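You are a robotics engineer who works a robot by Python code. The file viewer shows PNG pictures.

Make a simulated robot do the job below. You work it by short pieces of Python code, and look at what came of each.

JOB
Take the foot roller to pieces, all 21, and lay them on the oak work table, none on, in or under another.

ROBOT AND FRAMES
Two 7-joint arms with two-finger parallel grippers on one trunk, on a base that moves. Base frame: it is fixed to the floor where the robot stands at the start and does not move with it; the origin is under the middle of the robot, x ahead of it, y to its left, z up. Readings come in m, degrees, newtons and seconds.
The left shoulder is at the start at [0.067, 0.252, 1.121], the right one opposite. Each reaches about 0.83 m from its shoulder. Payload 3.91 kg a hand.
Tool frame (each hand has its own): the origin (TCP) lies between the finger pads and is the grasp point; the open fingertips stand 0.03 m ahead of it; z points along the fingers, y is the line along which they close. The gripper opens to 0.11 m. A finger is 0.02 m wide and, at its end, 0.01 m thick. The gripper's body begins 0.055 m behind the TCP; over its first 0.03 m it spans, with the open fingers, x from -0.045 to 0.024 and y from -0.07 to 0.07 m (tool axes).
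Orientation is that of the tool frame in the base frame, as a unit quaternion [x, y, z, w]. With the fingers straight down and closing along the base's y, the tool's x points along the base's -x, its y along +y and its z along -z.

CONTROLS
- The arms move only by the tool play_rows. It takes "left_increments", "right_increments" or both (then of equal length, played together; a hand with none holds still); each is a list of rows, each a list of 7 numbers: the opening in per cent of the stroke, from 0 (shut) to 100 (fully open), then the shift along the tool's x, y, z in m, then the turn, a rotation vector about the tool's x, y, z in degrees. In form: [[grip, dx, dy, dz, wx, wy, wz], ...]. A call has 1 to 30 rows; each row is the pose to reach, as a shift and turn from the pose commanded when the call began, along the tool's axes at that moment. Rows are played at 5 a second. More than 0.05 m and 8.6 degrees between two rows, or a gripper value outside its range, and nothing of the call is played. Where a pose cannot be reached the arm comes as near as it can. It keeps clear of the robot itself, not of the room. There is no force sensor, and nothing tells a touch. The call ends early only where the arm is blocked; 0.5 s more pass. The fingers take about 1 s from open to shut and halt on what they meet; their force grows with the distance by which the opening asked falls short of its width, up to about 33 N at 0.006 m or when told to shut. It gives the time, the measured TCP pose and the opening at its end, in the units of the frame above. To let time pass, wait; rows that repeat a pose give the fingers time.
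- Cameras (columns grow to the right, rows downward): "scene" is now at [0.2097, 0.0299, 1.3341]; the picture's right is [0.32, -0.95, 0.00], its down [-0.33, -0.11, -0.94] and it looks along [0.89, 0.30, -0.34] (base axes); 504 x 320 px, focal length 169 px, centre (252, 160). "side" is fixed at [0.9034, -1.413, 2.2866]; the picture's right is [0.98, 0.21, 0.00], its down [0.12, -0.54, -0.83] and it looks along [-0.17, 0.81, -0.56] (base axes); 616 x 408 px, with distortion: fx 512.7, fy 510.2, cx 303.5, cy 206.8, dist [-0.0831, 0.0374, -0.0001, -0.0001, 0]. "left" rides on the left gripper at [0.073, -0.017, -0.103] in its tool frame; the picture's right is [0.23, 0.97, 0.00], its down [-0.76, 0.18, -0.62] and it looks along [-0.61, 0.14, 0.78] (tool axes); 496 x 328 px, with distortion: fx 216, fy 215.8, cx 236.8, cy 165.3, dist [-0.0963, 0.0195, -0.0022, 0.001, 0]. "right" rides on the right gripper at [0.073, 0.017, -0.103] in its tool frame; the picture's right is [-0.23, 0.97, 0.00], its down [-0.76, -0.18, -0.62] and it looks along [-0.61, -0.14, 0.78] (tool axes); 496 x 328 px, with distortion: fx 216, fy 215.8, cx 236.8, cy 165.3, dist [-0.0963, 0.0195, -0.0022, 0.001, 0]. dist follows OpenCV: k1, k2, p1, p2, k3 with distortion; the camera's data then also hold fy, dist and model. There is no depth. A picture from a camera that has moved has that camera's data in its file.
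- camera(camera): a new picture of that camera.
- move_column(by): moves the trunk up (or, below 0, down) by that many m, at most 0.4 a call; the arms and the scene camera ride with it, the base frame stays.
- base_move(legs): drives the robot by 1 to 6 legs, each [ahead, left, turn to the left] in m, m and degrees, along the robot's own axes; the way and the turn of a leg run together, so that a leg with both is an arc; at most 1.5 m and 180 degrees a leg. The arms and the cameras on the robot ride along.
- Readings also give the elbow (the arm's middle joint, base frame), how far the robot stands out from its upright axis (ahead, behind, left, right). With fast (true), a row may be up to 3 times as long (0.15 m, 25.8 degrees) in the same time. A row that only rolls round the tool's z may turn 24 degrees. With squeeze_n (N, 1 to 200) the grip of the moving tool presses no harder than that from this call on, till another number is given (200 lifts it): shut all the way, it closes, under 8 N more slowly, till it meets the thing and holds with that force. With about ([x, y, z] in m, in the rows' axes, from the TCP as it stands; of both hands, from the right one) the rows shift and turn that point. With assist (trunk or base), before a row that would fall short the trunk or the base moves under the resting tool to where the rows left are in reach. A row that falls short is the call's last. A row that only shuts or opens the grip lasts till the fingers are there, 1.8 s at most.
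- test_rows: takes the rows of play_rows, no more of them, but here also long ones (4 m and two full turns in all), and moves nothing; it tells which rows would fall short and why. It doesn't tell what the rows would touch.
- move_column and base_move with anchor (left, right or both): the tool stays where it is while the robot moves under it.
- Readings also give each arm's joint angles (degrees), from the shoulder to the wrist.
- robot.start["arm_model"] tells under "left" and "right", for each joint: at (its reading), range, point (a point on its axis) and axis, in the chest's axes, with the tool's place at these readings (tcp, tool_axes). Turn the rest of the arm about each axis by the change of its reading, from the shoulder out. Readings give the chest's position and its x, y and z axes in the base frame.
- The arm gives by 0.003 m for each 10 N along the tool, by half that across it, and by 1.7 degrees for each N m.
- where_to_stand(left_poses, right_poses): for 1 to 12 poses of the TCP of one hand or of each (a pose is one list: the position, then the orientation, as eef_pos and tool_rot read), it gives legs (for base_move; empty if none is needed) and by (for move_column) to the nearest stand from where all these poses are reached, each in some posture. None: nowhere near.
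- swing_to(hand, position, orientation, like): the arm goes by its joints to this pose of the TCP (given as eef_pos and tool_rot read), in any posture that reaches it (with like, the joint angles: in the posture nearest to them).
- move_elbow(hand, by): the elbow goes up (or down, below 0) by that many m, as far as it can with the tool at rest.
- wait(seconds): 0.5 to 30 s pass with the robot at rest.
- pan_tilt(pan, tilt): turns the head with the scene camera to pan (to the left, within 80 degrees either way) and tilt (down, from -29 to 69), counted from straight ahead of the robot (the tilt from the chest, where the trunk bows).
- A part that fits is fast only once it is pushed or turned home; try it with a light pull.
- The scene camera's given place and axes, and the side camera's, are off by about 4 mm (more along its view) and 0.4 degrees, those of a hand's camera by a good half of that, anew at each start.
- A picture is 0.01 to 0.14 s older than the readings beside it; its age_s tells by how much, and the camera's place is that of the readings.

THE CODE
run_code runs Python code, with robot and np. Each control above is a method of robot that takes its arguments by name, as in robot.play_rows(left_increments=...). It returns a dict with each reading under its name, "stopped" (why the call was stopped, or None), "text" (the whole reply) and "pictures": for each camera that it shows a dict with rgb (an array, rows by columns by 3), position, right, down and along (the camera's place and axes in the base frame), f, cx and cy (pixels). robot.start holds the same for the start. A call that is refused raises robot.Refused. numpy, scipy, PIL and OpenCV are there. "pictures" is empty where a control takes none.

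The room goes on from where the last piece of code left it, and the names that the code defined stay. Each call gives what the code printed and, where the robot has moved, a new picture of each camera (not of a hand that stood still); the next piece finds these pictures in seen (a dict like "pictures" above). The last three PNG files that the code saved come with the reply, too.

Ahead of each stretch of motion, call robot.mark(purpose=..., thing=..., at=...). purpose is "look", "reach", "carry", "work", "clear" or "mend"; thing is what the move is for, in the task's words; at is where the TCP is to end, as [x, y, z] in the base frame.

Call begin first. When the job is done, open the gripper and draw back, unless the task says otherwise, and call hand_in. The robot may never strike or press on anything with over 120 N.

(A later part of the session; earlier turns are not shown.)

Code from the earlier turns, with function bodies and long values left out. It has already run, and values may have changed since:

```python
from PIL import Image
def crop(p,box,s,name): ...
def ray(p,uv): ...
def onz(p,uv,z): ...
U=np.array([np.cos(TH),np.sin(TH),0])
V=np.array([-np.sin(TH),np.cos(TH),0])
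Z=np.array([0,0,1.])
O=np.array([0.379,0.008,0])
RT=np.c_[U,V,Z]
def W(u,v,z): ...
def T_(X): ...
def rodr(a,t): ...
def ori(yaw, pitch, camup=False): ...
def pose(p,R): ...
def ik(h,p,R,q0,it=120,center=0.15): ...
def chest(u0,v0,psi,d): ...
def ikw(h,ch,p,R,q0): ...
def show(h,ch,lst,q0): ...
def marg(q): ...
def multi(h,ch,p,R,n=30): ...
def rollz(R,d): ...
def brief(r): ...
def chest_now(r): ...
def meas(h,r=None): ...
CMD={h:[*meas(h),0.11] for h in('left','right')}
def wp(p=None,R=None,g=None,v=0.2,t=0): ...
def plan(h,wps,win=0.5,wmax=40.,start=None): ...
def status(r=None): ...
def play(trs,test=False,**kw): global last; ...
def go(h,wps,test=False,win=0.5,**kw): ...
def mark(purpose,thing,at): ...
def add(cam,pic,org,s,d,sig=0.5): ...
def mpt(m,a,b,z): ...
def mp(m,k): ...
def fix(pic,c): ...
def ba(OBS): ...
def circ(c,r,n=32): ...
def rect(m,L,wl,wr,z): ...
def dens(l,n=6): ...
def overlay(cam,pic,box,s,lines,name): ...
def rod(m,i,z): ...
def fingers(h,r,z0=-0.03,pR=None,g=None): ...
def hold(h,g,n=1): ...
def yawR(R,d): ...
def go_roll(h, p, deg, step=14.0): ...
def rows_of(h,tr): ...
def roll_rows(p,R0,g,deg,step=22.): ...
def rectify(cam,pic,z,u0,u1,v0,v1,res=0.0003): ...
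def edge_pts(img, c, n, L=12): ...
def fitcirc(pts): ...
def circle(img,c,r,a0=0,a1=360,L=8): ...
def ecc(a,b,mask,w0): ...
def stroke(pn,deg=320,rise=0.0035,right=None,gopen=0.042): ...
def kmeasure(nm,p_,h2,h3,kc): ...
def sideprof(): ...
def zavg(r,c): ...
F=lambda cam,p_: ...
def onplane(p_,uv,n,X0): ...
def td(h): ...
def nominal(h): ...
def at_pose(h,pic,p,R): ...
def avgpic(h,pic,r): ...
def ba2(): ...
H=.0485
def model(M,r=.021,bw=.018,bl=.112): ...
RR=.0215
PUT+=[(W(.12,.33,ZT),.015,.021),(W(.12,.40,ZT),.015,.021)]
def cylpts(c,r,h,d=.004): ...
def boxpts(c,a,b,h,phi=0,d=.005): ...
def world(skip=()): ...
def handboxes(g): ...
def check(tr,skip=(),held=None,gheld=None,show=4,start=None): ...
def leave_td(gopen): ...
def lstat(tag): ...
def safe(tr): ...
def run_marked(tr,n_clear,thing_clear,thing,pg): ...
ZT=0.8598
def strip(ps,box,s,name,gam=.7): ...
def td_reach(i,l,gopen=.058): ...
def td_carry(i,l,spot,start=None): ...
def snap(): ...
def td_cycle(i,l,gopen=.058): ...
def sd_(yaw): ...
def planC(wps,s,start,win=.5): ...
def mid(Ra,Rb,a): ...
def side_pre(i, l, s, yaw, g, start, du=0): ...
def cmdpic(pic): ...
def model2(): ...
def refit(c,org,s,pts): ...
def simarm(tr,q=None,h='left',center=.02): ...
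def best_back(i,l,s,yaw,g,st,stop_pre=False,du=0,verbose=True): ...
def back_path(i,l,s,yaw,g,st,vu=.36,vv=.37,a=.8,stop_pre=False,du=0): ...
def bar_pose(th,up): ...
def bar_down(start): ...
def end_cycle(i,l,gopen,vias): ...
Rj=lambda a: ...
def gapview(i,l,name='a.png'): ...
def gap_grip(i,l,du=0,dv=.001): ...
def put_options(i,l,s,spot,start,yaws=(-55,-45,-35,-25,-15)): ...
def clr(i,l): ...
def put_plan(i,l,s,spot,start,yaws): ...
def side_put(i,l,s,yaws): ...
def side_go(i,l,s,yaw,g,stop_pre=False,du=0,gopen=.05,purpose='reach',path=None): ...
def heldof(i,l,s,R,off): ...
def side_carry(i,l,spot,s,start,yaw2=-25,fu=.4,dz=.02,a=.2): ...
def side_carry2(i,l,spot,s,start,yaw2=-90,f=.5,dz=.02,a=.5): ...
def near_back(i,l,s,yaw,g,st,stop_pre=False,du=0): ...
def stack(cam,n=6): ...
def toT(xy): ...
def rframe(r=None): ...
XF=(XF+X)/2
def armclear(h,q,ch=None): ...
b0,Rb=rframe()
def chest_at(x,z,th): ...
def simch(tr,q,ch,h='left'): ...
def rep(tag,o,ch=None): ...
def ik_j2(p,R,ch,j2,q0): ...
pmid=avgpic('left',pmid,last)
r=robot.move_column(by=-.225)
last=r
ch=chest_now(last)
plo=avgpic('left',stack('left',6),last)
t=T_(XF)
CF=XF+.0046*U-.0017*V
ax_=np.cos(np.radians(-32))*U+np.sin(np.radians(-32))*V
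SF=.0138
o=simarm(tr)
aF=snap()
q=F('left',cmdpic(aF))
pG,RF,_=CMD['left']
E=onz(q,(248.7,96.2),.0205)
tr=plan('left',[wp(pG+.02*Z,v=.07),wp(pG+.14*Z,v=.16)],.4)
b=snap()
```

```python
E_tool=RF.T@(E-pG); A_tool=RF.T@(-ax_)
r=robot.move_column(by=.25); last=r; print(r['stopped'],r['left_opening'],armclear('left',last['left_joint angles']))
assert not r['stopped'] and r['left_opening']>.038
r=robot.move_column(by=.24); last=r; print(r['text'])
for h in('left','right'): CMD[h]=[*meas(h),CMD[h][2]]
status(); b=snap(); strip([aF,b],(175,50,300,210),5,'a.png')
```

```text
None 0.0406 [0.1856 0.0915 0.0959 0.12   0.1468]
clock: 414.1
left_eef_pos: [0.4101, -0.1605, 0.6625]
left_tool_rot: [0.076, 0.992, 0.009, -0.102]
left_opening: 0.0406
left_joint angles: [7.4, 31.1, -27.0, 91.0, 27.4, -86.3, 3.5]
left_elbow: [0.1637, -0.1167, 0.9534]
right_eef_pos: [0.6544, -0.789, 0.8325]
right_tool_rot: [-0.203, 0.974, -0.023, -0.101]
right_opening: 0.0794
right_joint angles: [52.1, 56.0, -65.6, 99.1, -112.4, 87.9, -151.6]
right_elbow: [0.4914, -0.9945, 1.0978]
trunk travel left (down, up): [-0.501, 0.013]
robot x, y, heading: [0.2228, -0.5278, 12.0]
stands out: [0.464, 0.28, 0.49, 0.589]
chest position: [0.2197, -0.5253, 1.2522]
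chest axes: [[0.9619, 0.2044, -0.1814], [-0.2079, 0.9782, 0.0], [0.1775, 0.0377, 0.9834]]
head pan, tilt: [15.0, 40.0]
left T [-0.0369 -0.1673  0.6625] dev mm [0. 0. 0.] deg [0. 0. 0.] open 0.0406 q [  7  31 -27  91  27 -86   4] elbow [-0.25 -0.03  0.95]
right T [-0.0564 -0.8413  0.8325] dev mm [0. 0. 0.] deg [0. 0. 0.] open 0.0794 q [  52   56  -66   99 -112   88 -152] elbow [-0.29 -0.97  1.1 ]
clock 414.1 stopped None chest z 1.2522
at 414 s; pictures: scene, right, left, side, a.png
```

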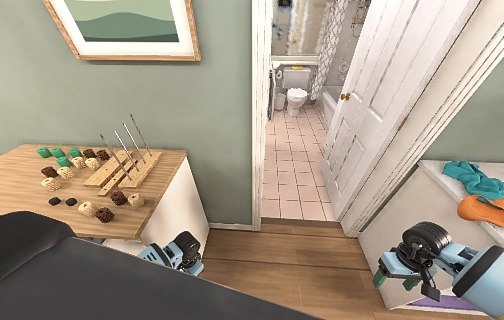

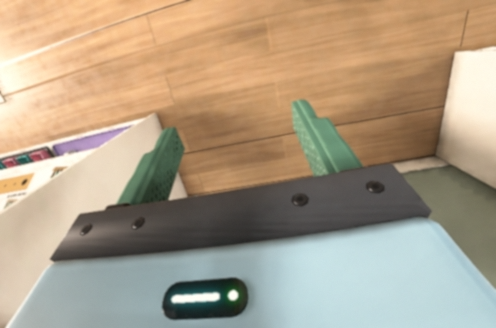

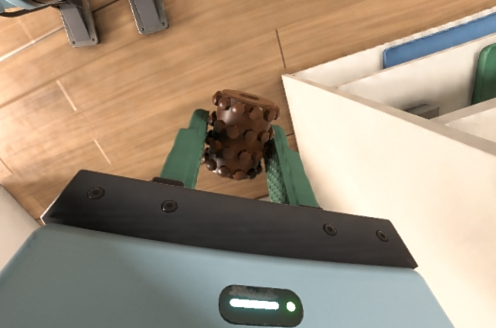

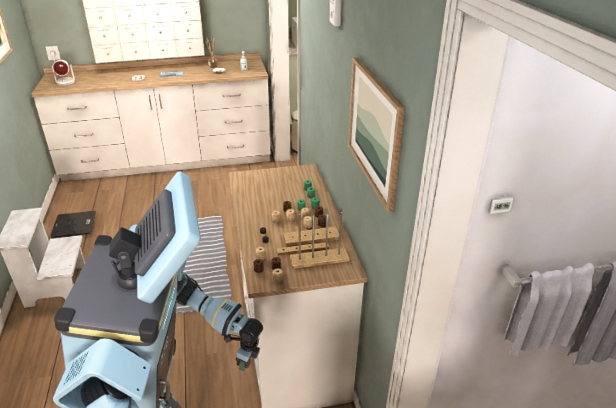

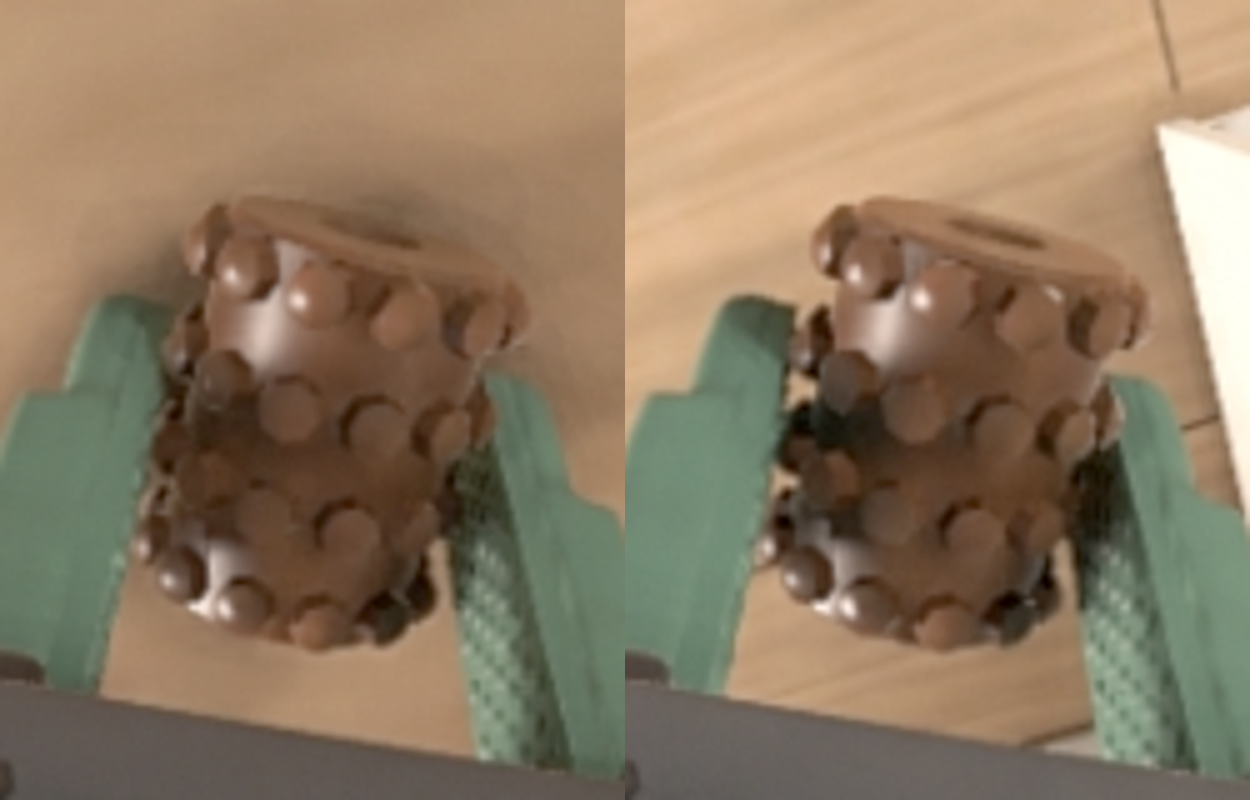

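```python
pc=stack('scene',3); qc=F('scene',pc)
tab=[np.array([W(.008,0,ZT),W(.495,0,ZT),W(.495,.99,ZT),W(.008,.99,ZT),W(.008,0,ZT)])]+[circ(c+h*Z,r_) for c,r_,h in PUT]
overlay('scene',pc,(0,110,210,260),6,tab,'a.png')
def hand_tab(p,R,g):
    out={}
    B=handboxes(g); B['roller']=None
    for k,b in B.items():
        if b is None:
            a_=np.linspace(0,2*np.pi,12); e2=np.cross(A_tool,[0,1,0]); Y=np.concatenate([E_tool-t*A_tool+.0205*(np.outer(np.cos(a_),[0,1,0])+np.outer(np.sin(a_),e2)) for t in(0,.024,.048)])
        else: Y=np.array([[x,y,z] for x in np.linspace(*b[0],4) for y in np.linspace(*b[1],6) for z in np.linspace(*b[2],4)])
        X=(Y@R.T+p-O)@RT
        D=np.c_[.008-X[:,0],-X[:,1],X[:,2]-ZT]; out[k]=(np.linalg.norm(np.maximum(D,0),axis=1)+np.minimum(D.max(1),0)).min()
    return out
print(O, T_(W(.1,.2,.3)), (W(.1,.2,.3)-O)@RT)
SP=(.063,.058); st=tuple(CMD['left']); res=[]
for hd in(20,30,40):
  R2=ori(hd,12,False); pl=W(*SP,ZT+.0005)-R2@E_tool
  for v1,a1 in(((.08,-.22,.78),.45),((.12,-.2,.8),.55),((.1,-.2,.76),.6)):
    for v2,a2 in(((.11,-.09,.95),.8),((.08,-.08,.96),.7),((.13,-.07,.96),.9)):
        tr=plan('left',[wp(W(*v1),mid(st[1],R2,a1),v=.22),wp(W(*v2),mid(st[1],R2,a2),v=.22),wp(pl+.065*Z-.01*V,R2,v=.18),wp(pl+.02*Z,v=.12)],.5,start=st)
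        o=simarm(tr); qs=np.array([x[0] for x in o]); m=min(marg(q) for q in qs); e=max(x[1] for x in o)
        cl=min(min(hand_tab(*t_).values()) for t_ in tr[:-4]); ac=min(armclear('left',q)[:2].min() for q in qs)
        res.append((len(tr)+2*max(0,15-m)+1e3*e+1e3*max(0,.03-cl)+.03*abs(np.diff(qs,axis=0)).sum(),hd,v1,v2,len(tr),round(m),round(cl,3),round(ac,3),qs[-1].round(),abs(np.diff(qs,axis=0)).max().round(),tr,pl,R2))
res.sort(key=lambda x:x[0])
for r_ in res[:8]: print(round(r_[0],1),*r_[1:10])
```

```text
[0.379 0.008 0.   ] [0.1 0.2 0.3] [0.1 0.2 0.3]
30.2 20 (0.12, -0.2, 0.8) (0.13, -0.07, 0.96) 20 16 0.055 0.091 [-28.  20.  26. 118. -31. -21.  63.] 7.0
30.2 20 (0.08, -0.22, 0.78) (0.13, -0.07, 0.96) 20 16 0.055 0.091 [-28.  20.  26. 118. -32. -22.  65.] 7.0
30.4 40 (0.08, -0.22, 0.78) (0.13, -0.07, 0.96) 21 16 0.064 0.081 [-23.  30.  10. 120. -47. -58.  86.] 7.0
30.6 40 (0.12, -0.2, 0.8) (0.13, -0.07, 0.96) 21 16 0.064 0.081 [-23.  30.  10. 120. -47. -57.  86.] 7.0
31.1 30 (0.08, -0.22, 0.78) (0.13, -0.07, 0.96) 21 15 0.057 0.085 [-27.  25.  18. 120. -44. -40.  80.] 6.0
31.2 30 (0.12, -0.2, 0.8) (0.13, -0.07, 0.96) 21 15 0.057 0.085 [-26.  24.  18. 120. -44. -39.  79.] 7.0
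31.6 40 (0.08, -0.22, 0.78) (0.11, -0.09, 0.95) 20 14 0.058 0.081 [-23.  29.  10. 120. -47. -57.  85.] 7.0
31.8 40 (0.1, -0.2, 0.76) (0.13, -0.07, 0.96) 22 16 0.064 0.081 [-22.  27.  11. 120. -47. -55.  83.] 8.0
at 414 s; pictures: a.png
```

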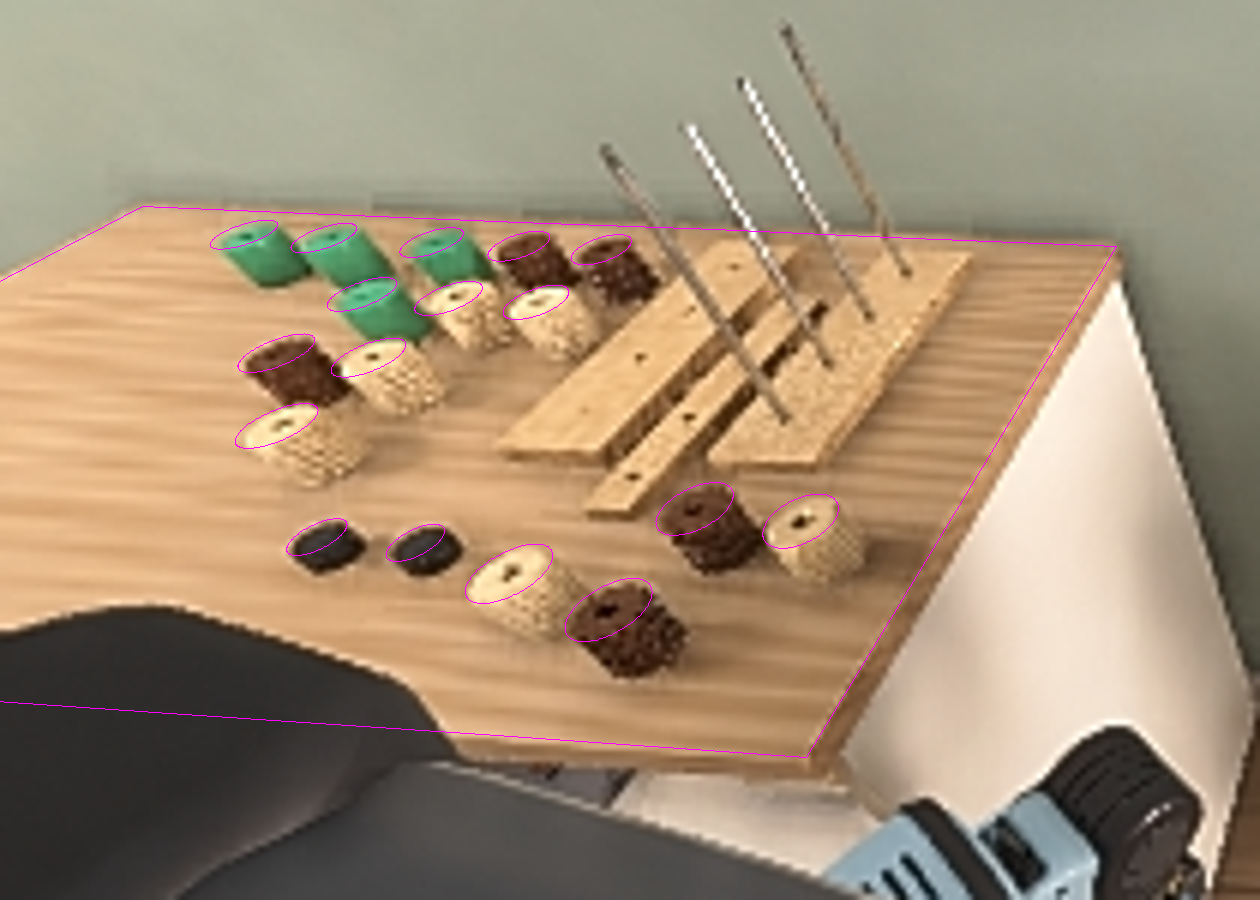

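```python
R2=ori(40,12,False); pl=W(*SP,ZT+.0002)-R2@E_tool; print('axis',(R2@A_tool).round(3))
tr=plan('left',[wp(W(.08,-.22,.78),mid(st[1],R2,.45),v=.2),wp(W(.13,-.07,.96),mid(st[1],R2,.9),v=.2),wp(pl+.07*Z-.01*V,R2,v=.17),wp(pl+.025*Z,v=.11),wp(pl,v=.045)],.5,start=st)
print({k:round(v,3) for k,v in hand_tab(*tr[-1][:2],.058).items()})
check(tr,gheld=.058,show=0); oth=sorted((round(v,4),k) for k,v in CHK.items() if k[1]!='table'); print(oth[:4])
cs=np.array([t_[0]+t_[1]@E_tool for t_ in tr]); dmin=min(np.linalg.norm((cs[cs[:,2]<ZT+.06]-c)[:,:2],axis=1).min() for c,_,_ in PUT); print('roller to others',dmin)
assert oth[0][0]>.008 and dmin>.06 and len(tr)<=30; safe(tr)
mark('mend','the knobbly roller that fell to the floor',pl)
play({'left':tr}); lstat('set down'); b=snap(); strip([aF,b],(160,40,320,210),4,'a.png')
pc=stack('scene',3); crop(pc,(60,170,200,260),8,'b.png'); ps=stack('side',3); crop(ps,(220,240,320,330),10,'c.png')
```

```text
axis [ 0. -0. -1.]
{'tip1': np.float64(0.016), 'fin1': np.float64(0.02), 'tip-1': np.float64(0.016), 'fin-1': np.float64(0.02), 'body': np.float64(0.02), 'bump': np.float64(0.067), 'flange': np.float64(0.048), 'wrist': np.float64(0.102), 'cam': np.float64(0.035), 'roller': np.float64(0.0)}
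[(np.float64(0.016), ('tip1', np.str_('put15'))), (np.float64(0.0163), ('tip-1', np.str_('put2'))), (np.float64(0.039), ('fin1', np.str_('put15'))), (np.float64(0.043), ('fin-1', np.str_('put2')))]
roller to others 0.07202777242147929
rows 24 | every row is in reach
  set down [0.0555 0.0495 0.8932] dev [2.1 1.1 1.1] open 0.0406 q [-22  28   9 116 -50 -55  88] elbow z 0.9854 t 419.3
at 419 s; pictures: scene, left, side, a.png, b.png, c.png
```

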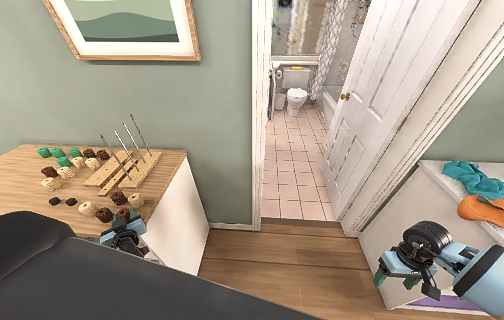

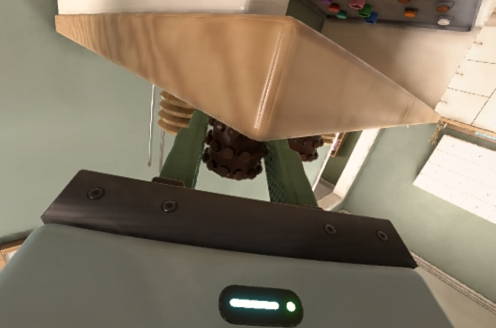

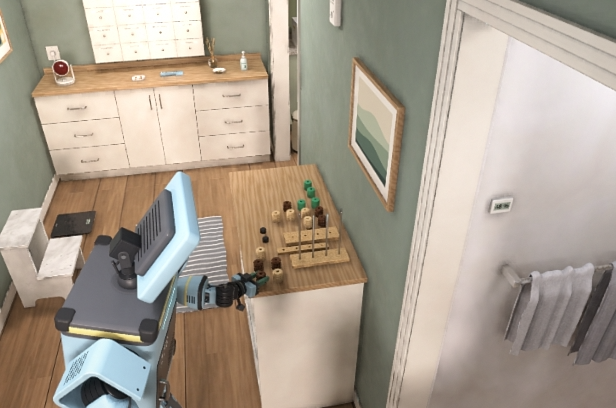

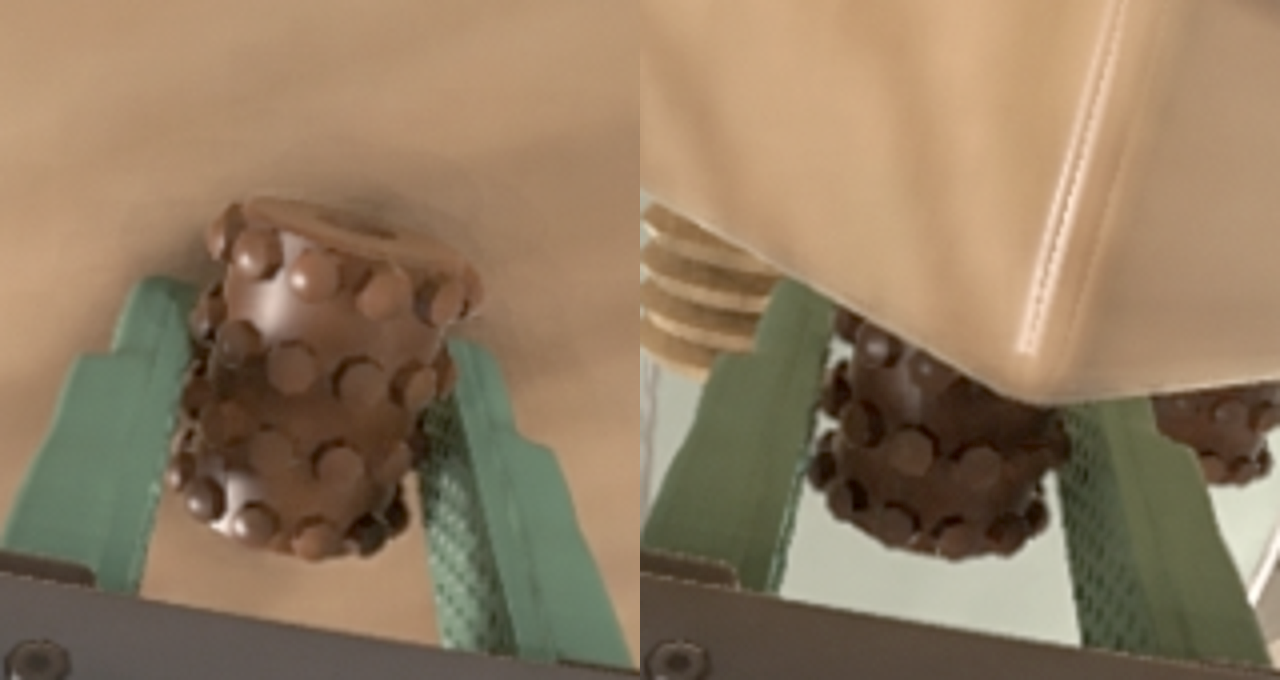

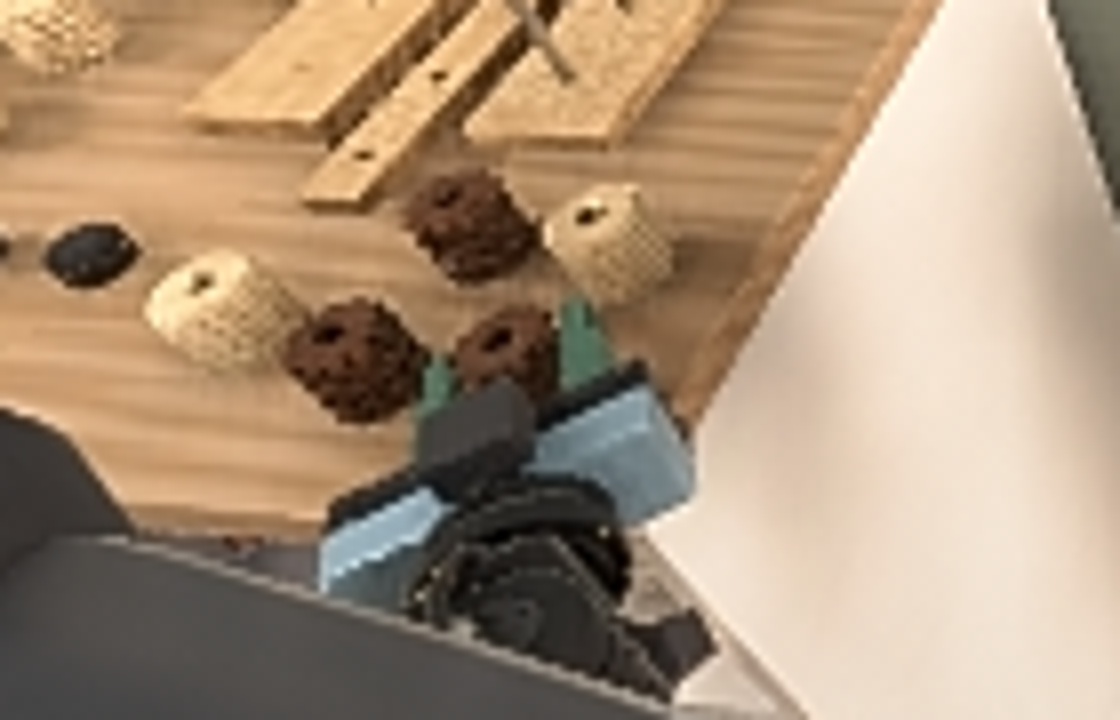

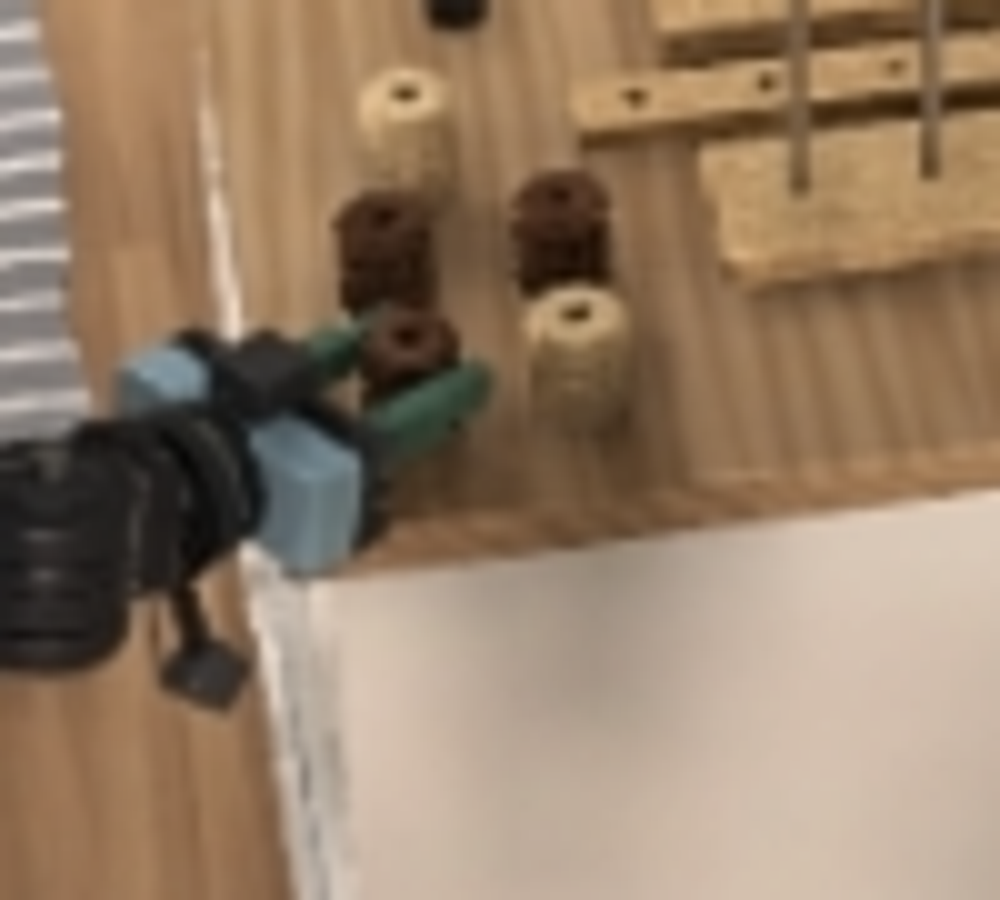

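```python
qc=F('scene',pc); qs_=F('side',ps)
def tri2(a,b):
    (o1,d1),(o2,d2)=ray(qc,np.array(a)-.45),ray(qs_,np.array(b)-.45); t=np.linalg.lstsq(np.c_[d1,-d2],o2-o1,rcond=None)[0]; return T_((o1+t[0]*d1+o2+t[1]*d2)/2)
print(tri2((122.1,212.75),(260.8,273.7)),tri2((133.6,197),(277.5,271.5)),tri2((101.4,211.75),(258.5,261.7)))
print(T_(meas('left')[0]+meas('left')[1]@E_tool))
```

```text
[0.0637 0.0567 0.9101] [0.1319 0.0568 0.9106] [0.0636 0.1347 0.9087]
[0.0651 0.0591 0.8611]
at 419 s; pictures: none, as the robot has not moved
```

```python
PUT.append((W(.064,.058,ZT),RR,H))
first,st=leave_td(.058); p0,R0,_=st
tr=plan('left',[wp(p0+.06*Z-.02*R0[:,2],v=.12),wp(W(.08,-.07,.97),ori(25,25,False),v=.18),wp(W(.10,-.20,.93),ori(5,45,False),.08,v=.2)],.5,start=st)
o=simarm(tr); qs=np.array([x[0] for x in o]); print(qs[-1].round(),min(marg(q) for q in qs),max(x[1] for x in o))
print(min(min(v for k,v in hand_tab(*t_).items() if k!='roller') for t_ in tr))
check(tr,start=st,show=0); oth=sorted((round(v,4),k) for k,v in CHK.items() if k[1]!='table'); print(oth[:4]); assert oth[0][0]>.005; safe(tr)
mark('clear','the knobbly roller that fell to the floor',tr[-1][0]); play({'left':first}); play({'left':tr}); status()
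pc=stack('scene',6); ps=stack('side',6)
crop(ps,(220,160,380,310),7,'a.png'); crop(pc,(0,105,210,250),6,'b.png')
Image.fromarray(rectify('side',ps,ZT+.005,-.02,.52,-.04,.85,.0007)).save('c.png')
```

```text
[  6.  35. -16. 132.   0. -83.  48.] 7.3777275060988075 2.0682651094562718e-07
0.020853188062943007
[(np.float64(0.0069), ('tip1', np.str_('put17'))), (np.float64(0.008), ('tip-1', np.str_('put17'))), (np.float64(0.0087), ('fin1', np.str_('put17'))), (np.float64(0.0096), ('fin-1', np.str_('put17')))]
rows 12 | every row is in reach
left T [ 0.1005 -0.199   0.9295] dev mm [ 0.5  1.  -0.5] deg [ 0.3  0.  -0.1] open 0.0826 q [  7  36 -16 132   1 -83  48] elbow [-0.24 -0.    0.97]
right T [-0.0552 -0.8427  0.8342] dev mm [ 1.3 -1.4  1.7] deg [ 0.1 -0.1 -0.1] open 0.0794 q [  52   56  -66   99 -112   88 -152] elbow [-0.29 -0.96  1.1 ]
clock 422.8 stopped None chest z 1.2522
at 423 s; pictures: scene, left, side, a.png, b.png, c.png
```

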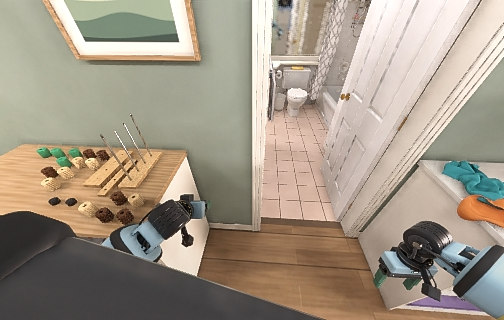

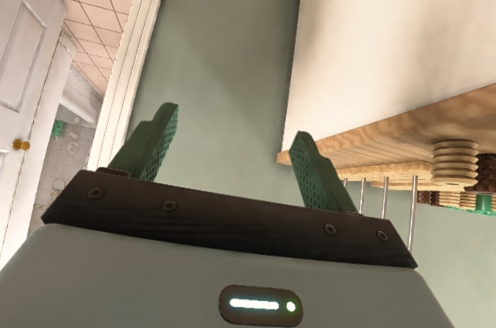

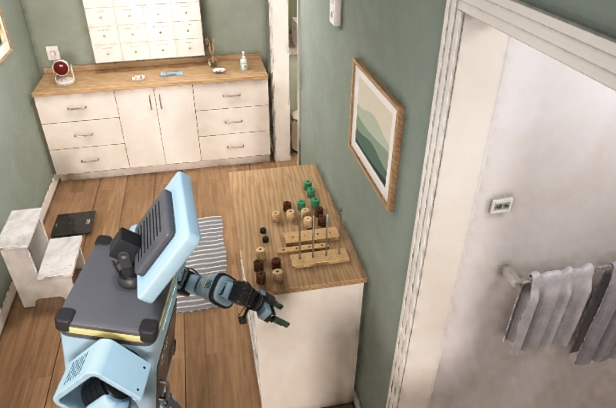

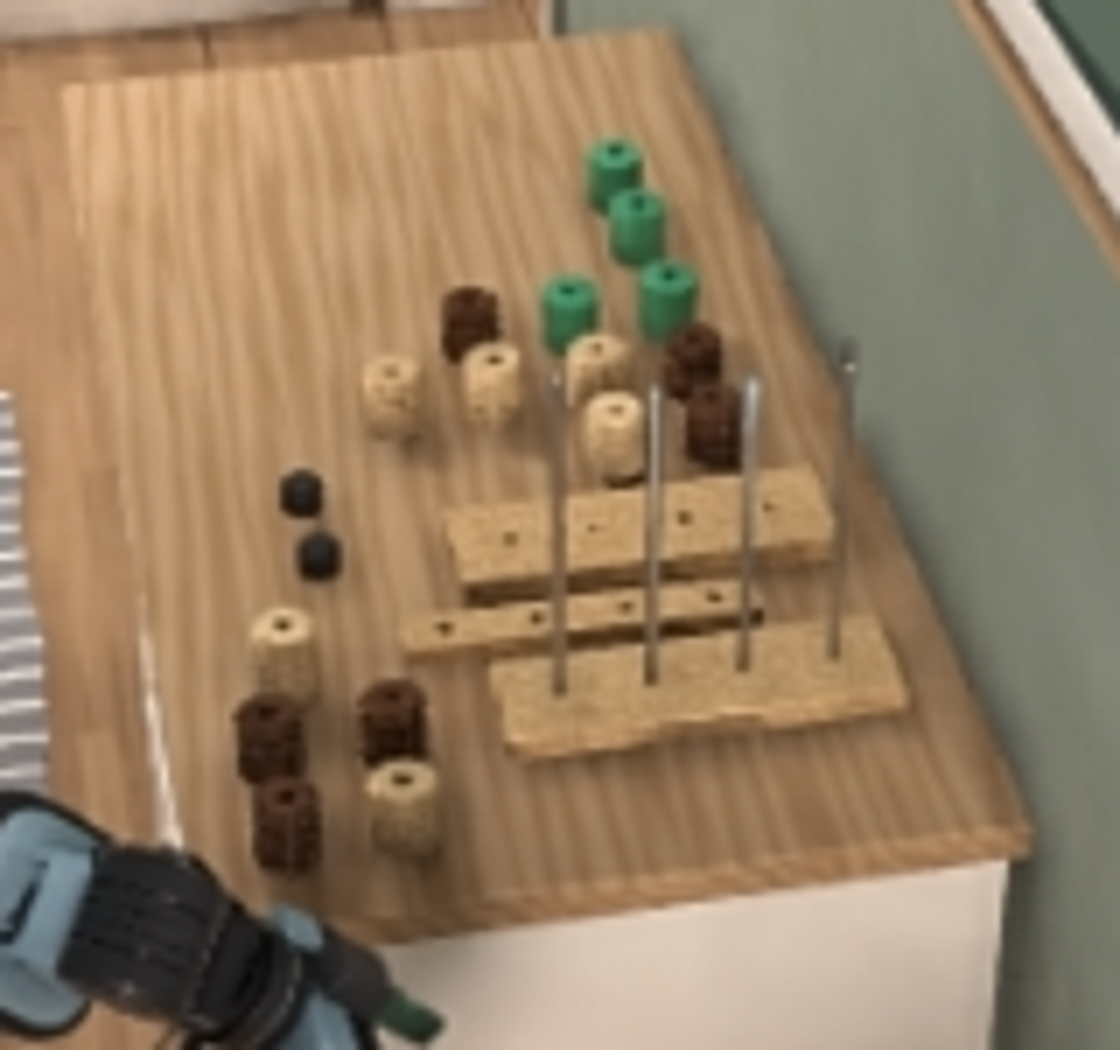

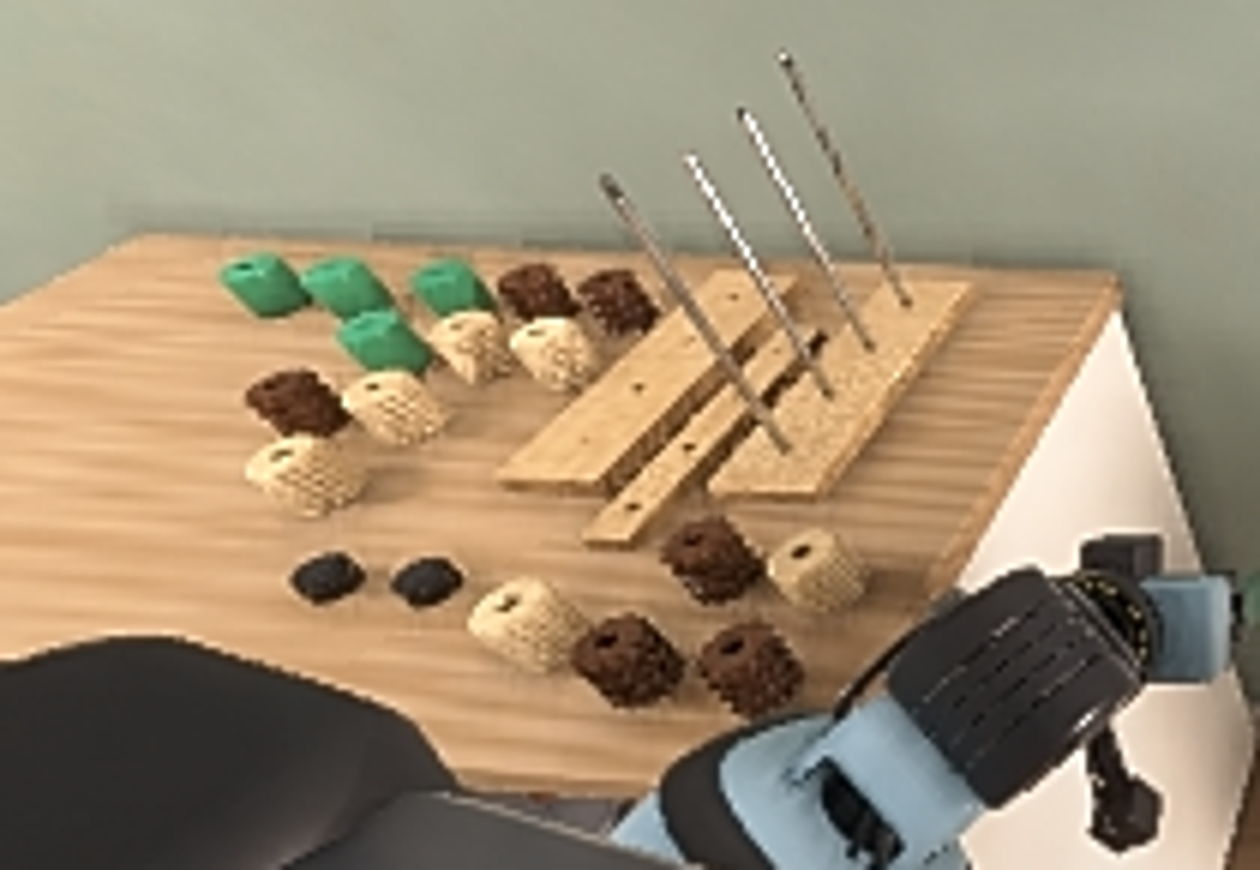

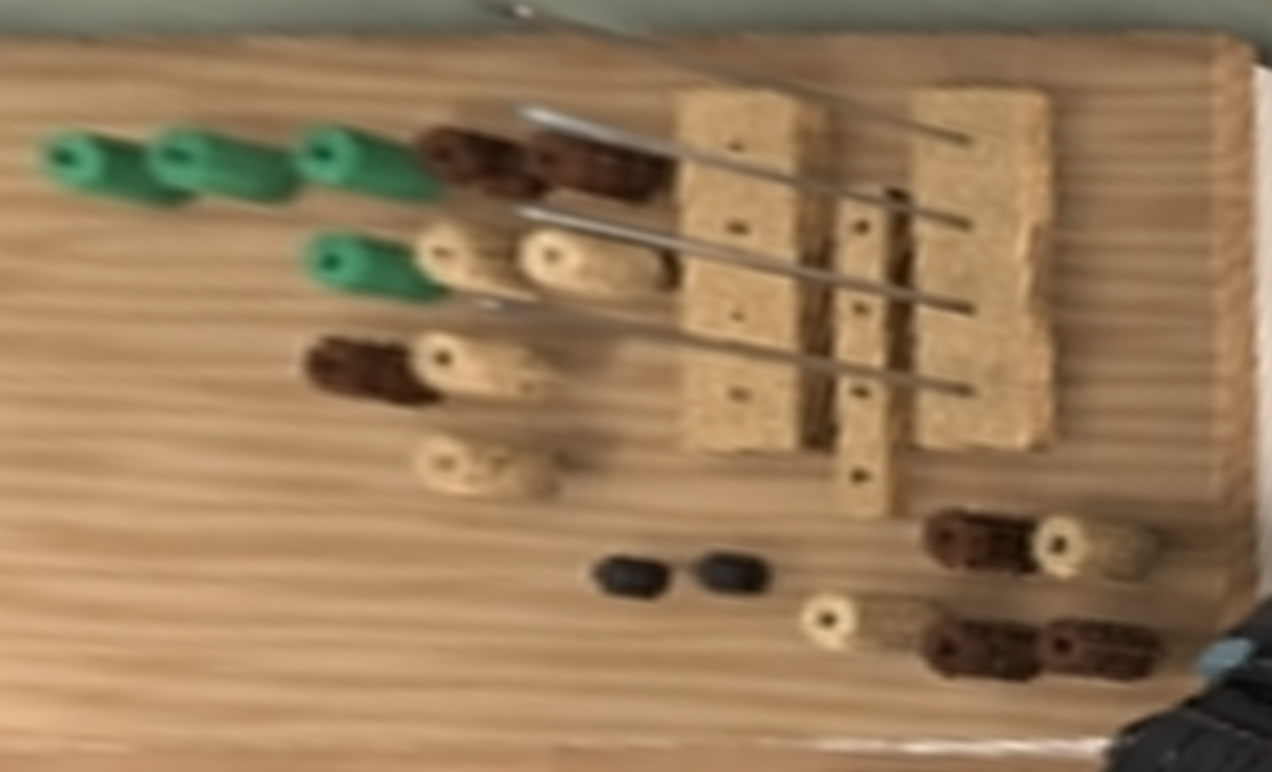

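Request:
hand_in()

```text
Handed in.
```

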